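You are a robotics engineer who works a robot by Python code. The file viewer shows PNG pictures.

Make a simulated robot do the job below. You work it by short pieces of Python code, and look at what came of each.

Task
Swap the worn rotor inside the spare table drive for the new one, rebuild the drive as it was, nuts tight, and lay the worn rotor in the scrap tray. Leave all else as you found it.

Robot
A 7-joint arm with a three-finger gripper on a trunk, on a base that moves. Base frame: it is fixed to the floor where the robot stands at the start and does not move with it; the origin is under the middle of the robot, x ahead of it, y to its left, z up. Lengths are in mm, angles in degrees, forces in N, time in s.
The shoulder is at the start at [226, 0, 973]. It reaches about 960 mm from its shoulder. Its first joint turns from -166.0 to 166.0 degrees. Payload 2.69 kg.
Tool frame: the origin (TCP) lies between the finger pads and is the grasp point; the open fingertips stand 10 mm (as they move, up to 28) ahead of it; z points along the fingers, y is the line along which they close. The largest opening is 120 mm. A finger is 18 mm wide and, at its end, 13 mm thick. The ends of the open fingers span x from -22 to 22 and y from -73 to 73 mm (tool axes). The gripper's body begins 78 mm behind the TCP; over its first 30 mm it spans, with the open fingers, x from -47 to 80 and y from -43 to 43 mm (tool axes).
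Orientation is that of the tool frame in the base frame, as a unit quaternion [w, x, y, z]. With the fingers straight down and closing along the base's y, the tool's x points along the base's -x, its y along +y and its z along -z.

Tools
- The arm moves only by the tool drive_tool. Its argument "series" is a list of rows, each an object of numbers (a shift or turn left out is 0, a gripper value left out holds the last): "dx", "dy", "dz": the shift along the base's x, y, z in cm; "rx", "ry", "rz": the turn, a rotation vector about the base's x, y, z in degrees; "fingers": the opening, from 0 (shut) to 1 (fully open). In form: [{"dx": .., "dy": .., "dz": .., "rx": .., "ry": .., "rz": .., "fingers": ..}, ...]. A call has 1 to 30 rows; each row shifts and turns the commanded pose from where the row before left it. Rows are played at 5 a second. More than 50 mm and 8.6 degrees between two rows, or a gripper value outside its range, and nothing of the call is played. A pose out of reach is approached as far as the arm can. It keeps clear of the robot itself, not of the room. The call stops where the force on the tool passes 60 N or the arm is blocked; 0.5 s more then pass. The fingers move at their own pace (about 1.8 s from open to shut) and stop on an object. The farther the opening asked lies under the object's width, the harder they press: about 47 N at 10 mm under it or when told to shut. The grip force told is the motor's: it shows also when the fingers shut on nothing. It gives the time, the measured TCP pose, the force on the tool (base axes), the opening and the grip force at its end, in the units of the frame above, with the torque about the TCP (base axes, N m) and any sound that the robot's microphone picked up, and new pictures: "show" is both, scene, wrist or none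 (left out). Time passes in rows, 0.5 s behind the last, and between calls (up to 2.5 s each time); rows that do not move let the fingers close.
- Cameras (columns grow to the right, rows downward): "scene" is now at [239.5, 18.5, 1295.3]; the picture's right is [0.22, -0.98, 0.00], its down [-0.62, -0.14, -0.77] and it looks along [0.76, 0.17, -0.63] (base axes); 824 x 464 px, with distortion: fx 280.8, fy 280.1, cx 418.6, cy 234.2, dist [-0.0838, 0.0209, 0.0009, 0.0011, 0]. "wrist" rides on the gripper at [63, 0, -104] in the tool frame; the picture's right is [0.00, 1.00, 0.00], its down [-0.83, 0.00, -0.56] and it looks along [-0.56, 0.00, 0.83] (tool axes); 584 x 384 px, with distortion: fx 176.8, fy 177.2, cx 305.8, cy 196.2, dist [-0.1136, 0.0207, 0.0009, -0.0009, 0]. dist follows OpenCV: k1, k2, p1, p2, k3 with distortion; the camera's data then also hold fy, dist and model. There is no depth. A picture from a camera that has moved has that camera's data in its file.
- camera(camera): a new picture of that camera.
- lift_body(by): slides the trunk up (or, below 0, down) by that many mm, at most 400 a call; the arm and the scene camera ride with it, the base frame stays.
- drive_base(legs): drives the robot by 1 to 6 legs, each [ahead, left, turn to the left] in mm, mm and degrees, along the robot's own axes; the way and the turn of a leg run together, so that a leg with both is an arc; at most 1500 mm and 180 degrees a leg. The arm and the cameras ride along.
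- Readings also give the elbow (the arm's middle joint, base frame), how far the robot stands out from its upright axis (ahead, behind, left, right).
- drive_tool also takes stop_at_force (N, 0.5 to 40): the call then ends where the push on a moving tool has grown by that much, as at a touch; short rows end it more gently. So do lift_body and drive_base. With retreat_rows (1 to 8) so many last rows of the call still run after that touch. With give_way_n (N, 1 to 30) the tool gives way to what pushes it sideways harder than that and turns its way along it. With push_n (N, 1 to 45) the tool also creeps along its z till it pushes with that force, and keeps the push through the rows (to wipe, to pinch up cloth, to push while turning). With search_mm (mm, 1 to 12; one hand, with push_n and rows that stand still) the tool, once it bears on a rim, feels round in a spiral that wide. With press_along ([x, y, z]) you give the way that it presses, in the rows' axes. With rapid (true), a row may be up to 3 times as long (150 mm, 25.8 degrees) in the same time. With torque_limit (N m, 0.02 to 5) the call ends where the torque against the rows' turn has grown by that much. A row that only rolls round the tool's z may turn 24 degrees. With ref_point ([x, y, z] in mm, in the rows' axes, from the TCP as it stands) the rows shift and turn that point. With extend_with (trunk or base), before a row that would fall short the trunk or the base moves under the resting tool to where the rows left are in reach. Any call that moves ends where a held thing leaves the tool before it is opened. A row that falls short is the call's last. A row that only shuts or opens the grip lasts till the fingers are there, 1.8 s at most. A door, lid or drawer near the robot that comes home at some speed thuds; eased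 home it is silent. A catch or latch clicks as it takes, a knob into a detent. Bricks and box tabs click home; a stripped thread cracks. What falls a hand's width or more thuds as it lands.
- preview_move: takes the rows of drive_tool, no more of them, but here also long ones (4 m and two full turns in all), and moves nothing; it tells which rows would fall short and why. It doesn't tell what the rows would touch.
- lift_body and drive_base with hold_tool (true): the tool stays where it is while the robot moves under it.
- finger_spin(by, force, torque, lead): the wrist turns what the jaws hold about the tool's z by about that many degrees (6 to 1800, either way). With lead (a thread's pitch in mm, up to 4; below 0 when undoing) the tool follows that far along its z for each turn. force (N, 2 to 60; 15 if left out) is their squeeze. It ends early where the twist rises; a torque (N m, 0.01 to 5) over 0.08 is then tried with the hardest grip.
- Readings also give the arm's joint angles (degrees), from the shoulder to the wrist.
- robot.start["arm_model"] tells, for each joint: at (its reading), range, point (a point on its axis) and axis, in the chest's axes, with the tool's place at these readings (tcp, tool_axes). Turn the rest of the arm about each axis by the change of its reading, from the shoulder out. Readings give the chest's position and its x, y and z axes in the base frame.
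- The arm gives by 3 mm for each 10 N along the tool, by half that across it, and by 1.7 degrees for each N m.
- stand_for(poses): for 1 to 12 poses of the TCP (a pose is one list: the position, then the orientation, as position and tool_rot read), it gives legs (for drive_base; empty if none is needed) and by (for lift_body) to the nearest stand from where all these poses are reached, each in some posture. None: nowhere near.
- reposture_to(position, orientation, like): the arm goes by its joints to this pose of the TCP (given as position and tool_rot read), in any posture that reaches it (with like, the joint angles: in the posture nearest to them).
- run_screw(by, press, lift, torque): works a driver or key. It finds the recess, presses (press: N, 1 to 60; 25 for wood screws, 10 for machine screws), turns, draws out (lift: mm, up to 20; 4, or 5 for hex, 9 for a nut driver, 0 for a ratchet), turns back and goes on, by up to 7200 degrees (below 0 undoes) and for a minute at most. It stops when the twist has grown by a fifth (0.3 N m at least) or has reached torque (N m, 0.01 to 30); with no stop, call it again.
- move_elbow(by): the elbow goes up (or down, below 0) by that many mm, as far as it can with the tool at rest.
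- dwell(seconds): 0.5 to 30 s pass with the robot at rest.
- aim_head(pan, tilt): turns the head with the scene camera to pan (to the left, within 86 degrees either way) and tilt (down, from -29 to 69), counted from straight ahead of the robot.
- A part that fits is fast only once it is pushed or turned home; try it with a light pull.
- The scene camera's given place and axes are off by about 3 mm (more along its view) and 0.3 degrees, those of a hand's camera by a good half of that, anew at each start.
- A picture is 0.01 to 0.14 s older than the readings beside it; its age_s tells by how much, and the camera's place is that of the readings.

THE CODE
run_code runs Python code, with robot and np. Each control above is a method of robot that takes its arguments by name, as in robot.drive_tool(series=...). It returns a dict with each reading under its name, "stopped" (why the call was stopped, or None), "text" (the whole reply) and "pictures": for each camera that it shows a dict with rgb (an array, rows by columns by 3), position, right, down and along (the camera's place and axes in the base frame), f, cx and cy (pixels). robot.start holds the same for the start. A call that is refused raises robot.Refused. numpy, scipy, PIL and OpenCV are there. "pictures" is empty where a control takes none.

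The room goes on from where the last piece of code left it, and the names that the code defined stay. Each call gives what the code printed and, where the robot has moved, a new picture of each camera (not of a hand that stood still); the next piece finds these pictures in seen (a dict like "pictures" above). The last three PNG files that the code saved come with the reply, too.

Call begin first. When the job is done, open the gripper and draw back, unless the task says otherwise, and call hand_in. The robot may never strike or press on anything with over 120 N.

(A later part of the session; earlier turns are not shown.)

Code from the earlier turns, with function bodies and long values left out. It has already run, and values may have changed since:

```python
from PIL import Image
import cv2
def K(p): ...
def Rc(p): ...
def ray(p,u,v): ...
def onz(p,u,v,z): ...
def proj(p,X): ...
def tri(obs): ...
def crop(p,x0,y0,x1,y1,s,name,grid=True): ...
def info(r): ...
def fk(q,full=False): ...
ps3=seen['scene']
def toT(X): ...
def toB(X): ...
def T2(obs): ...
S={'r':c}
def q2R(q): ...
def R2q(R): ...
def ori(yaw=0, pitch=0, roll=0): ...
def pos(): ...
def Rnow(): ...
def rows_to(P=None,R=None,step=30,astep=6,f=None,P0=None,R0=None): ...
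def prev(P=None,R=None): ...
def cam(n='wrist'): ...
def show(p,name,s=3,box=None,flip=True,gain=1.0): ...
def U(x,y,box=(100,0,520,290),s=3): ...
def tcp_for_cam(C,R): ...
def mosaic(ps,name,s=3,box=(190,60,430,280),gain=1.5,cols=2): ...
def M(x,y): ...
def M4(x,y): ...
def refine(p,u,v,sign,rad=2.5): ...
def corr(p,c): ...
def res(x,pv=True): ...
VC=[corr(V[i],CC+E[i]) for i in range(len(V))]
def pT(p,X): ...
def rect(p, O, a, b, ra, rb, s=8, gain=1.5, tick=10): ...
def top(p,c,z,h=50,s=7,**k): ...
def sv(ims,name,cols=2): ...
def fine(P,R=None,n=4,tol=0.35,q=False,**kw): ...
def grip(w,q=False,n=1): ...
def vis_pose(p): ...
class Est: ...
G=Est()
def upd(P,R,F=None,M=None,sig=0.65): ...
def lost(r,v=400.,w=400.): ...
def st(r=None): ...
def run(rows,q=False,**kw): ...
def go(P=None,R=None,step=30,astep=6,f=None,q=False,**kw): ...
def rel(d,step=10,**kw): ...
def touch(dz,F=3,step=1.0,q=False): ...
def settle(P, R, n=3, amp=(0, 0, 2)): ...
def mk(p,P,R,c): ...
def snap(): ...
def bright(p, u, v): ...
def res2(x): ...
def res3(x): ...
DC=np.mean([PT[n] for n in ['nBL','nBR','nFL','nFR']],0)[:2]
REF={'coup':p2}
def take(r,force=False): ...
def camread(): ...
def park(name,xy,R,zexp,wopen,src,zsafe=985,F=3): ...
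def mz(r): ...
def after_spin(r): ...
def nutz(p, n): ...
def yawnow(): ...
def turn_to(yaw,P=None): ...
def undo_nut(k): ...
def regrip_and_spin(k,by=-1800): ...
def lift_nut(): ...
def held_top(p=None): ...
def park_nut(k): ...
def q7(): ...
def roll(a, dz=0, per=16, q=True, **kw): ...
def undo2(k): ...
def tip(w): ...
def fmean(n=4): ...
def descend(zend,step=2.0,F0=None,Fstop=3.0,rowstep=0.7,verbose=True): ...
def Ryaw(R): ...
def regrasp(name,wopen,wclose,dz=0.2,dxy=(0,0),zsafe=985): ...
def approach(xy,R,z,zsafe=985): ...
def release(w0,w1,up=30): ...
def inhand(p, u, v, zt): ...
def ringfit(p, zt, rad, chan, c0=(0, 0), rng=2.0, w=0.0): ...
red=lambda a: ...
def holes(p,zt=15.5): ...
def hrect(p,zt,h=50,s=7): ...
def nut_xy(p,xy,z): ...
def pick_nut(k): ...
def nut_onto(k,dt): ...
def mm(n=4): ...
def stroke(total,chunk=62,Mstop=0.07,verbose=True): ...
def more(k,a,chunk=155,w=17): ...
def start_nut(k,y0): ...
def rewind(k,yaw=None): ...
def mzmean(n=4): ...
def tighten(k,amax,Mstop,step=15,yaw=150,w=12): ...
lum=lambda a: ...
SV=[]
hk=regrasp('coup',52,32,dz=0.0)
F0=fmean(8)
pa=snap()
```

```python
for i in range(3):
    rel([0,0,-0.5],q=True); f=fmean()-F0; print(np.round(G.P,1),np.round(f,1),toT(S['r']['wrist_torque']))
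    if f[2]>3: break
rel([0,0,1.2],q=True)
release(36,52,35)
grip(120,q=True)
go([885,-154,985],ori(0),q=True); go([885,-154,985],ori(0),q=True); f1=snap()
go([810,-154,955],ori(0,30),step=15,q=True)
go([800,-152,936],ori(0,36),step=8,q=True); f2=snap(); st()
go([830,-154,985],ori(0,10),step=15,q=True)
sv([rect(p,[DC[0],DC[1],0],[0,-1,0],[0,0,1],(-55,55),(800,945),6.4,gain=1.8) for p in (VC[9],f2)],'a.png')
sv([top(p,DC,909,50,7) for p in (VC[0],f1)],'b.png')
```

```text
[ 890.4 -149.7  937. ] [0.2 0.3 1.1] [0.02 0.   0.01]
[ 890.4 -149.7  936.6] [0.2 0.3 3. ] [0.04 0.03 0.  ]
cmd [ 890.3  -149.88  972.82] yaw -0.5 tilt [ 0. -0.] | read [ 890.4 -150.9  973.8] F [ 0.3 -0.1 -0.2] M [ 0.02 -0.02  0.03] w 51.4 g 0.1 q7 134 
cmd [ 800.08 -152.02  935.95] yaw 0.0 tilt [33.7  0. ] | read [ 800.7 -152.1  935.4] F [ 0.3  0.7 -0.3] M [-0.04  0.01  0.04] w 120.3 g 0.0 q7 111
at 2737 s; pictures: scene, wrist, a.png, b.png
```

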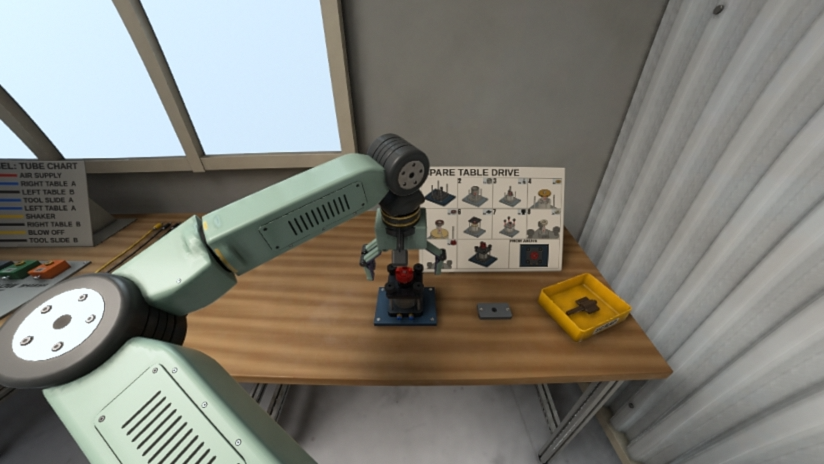

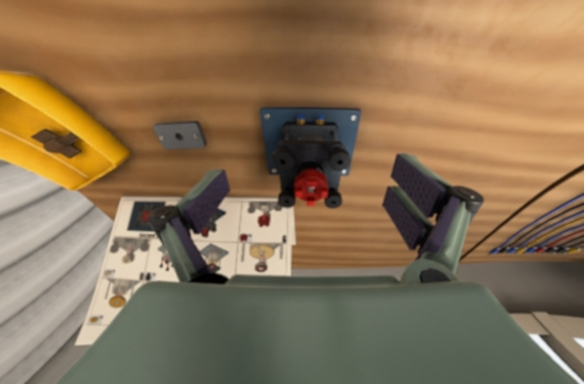

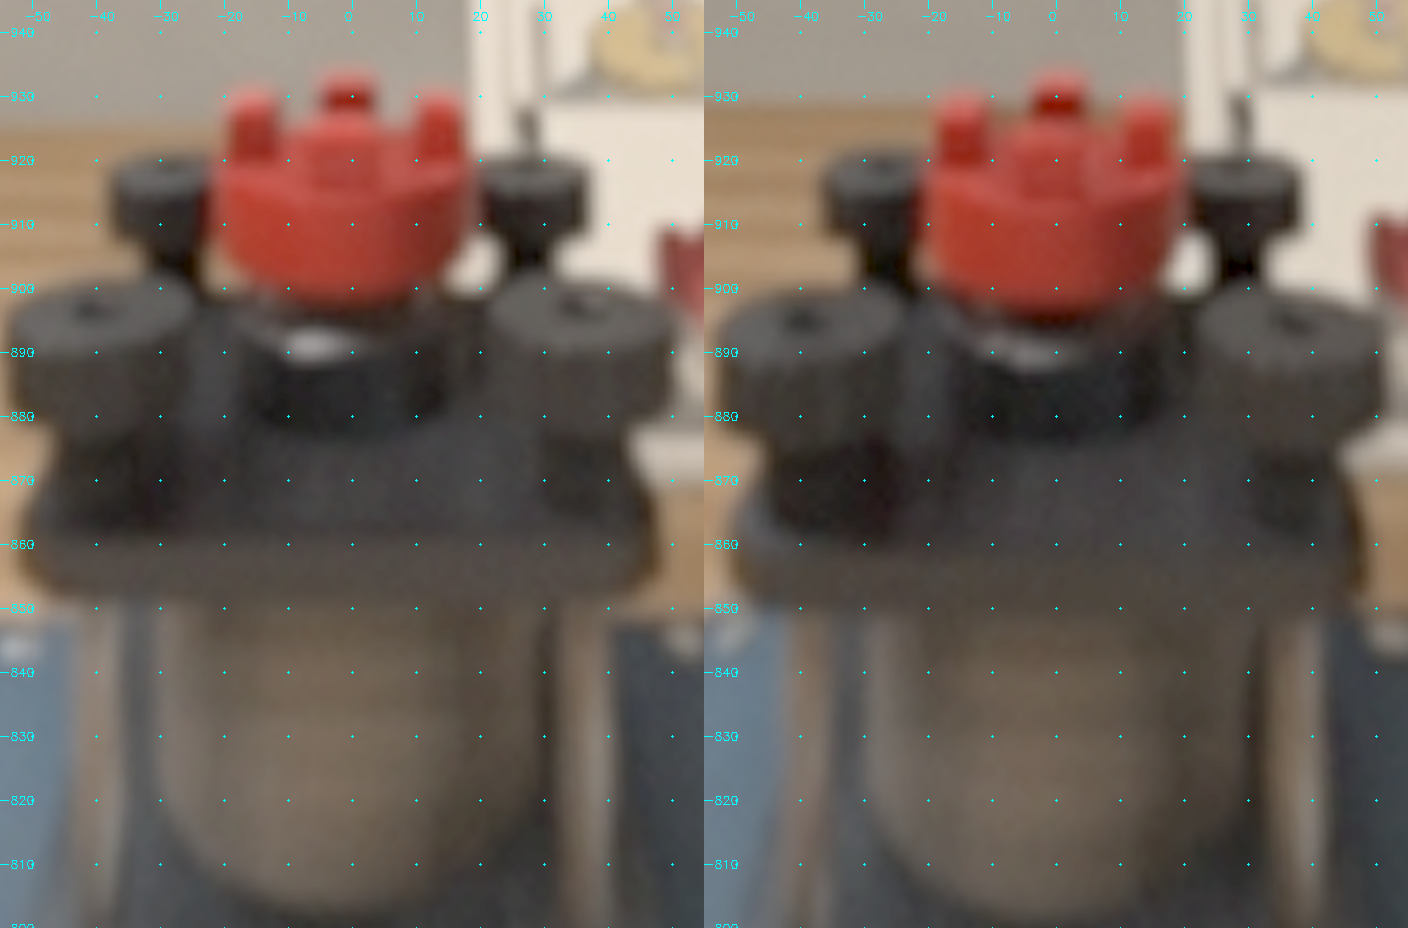

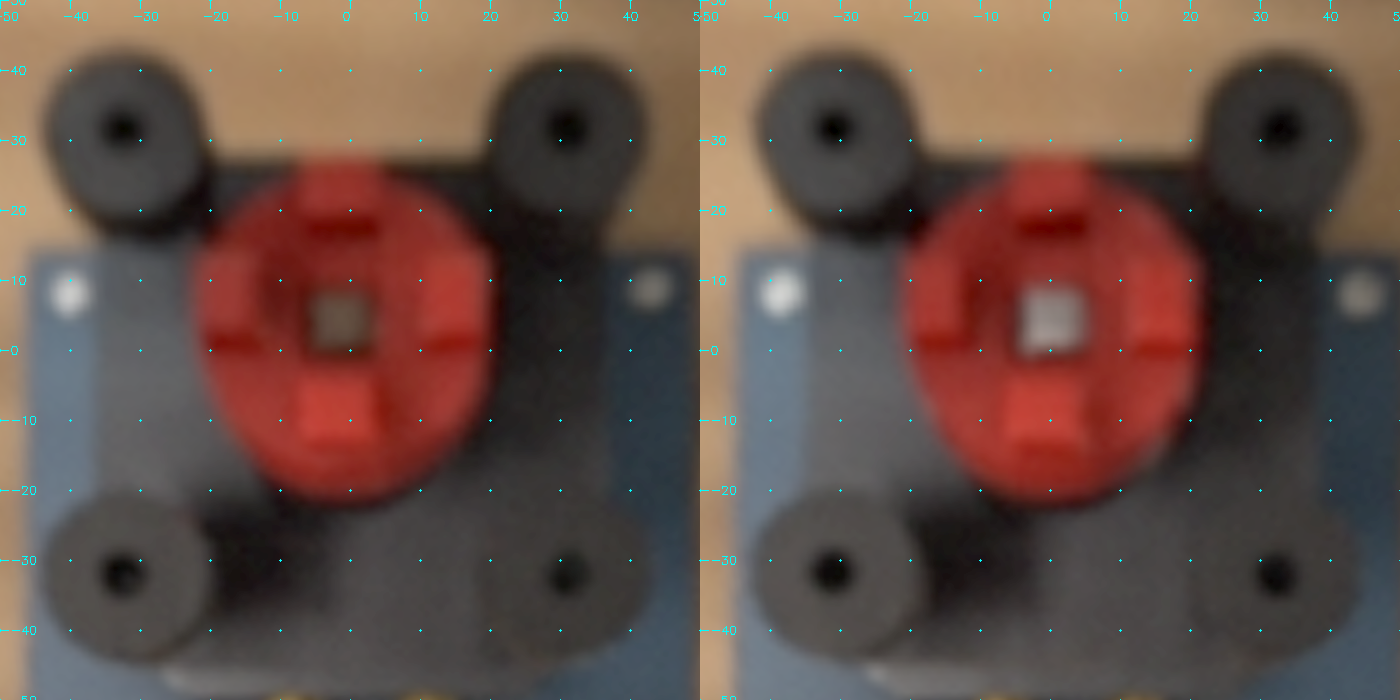

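```python
go([800,-154,1040],ori(0,5),step=15,q=True)
go([740,-60,1080],ori(0,0),step=15); 
robot.dwell(seconds=3)
ps=cam('scene')
a=cv2.resize(ps3['rgb'][150:390,250:690],None,fx=3,fy=3,interpolation=cv2.INTER_CUBIC); b_=cv2.resize(ps['rgb'][150:390,250:690],None,fx=3,fy=3,interpolation=cv2.INTER_CUBIC)
Image.fromarray(np.vstack([a,b_])).save('a.png')
```

```text
cmd [ 739.89  -60.11 1079.96] yaw -0.0 tilt [ 0. -0.] | read [ 739.5  -60.5 1079.8] F [ 0.  -0.2  0.1] M [-0.04  0.01  0.01] w 120.3 g 0.1 q7 137
at 2744 s; pictures: scene, wrist, a.png
```

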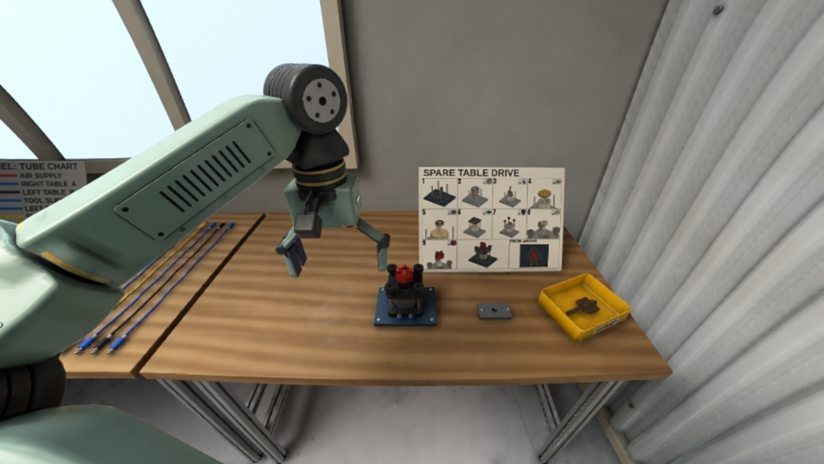

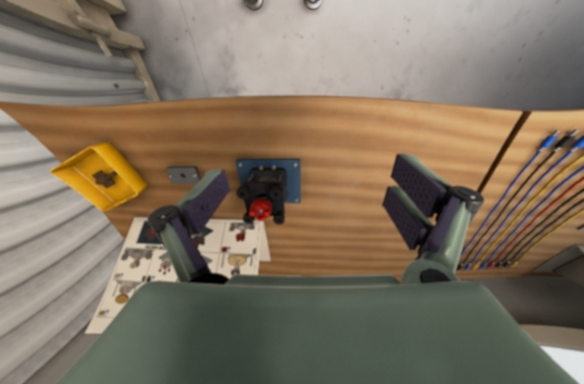

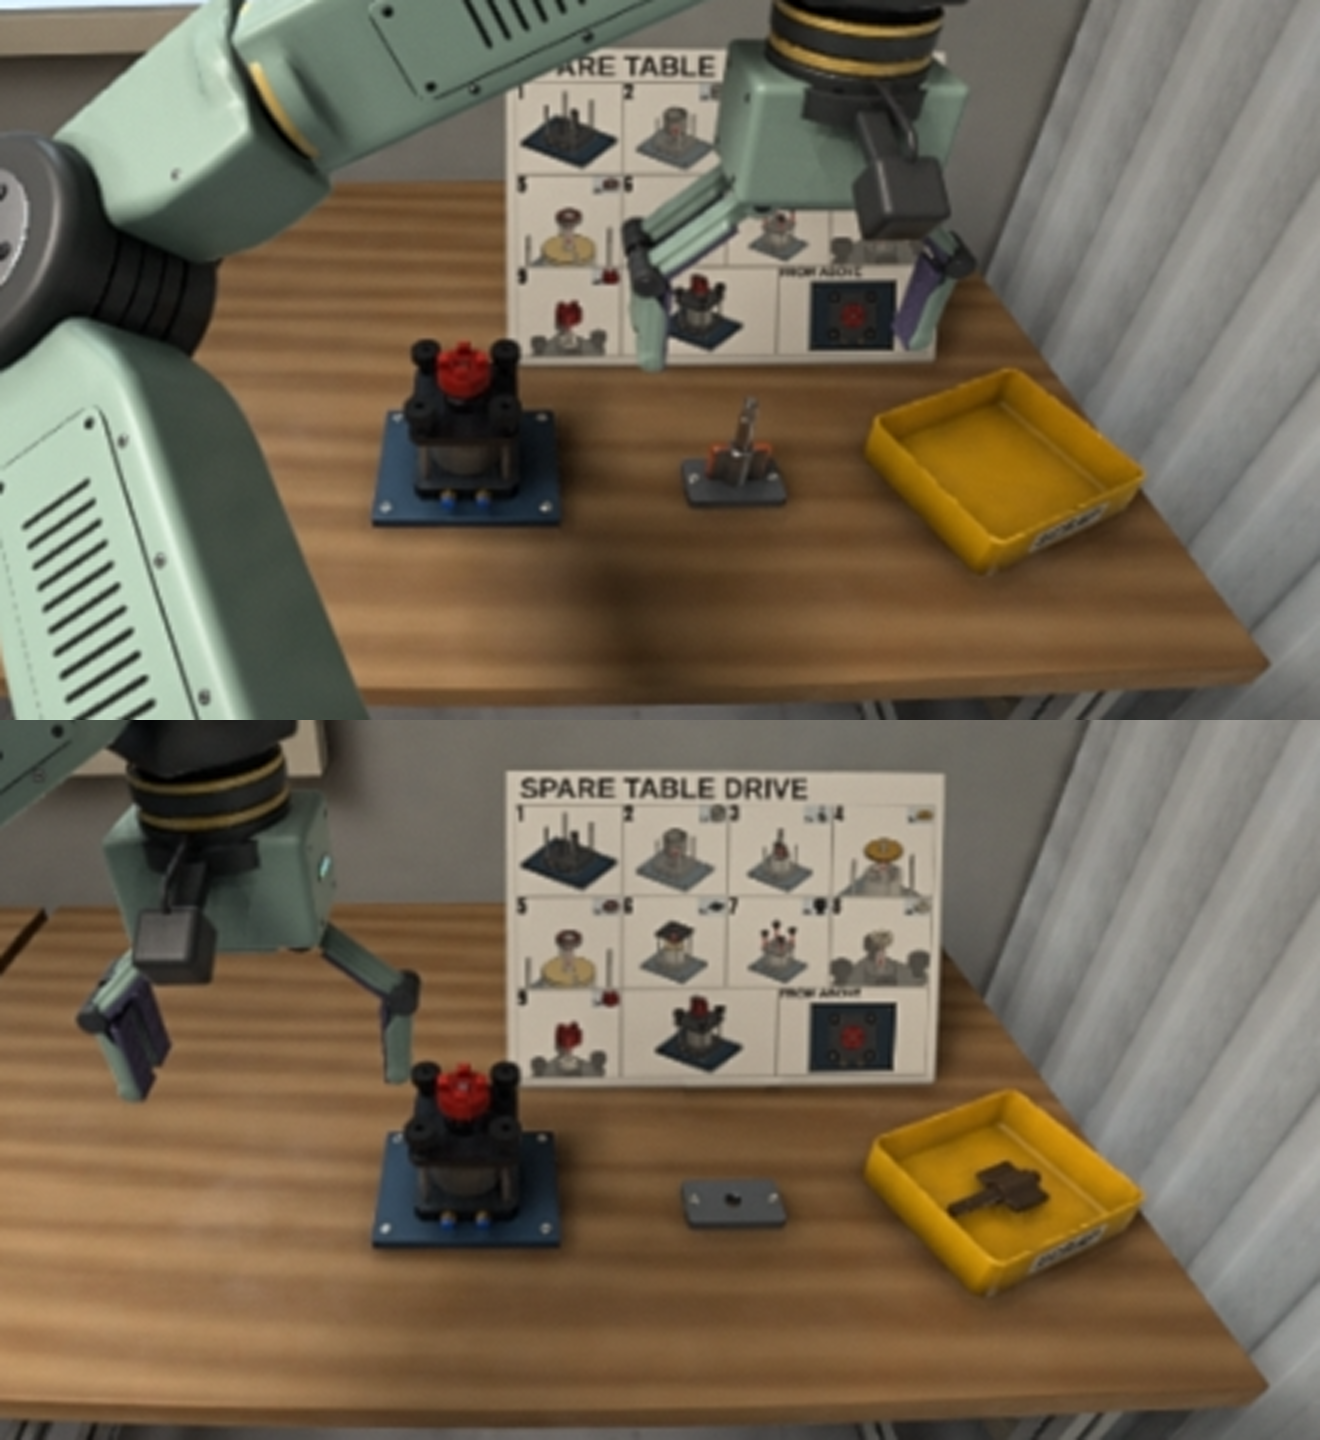

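Request:
hand_in()

```text
Handed in.
```

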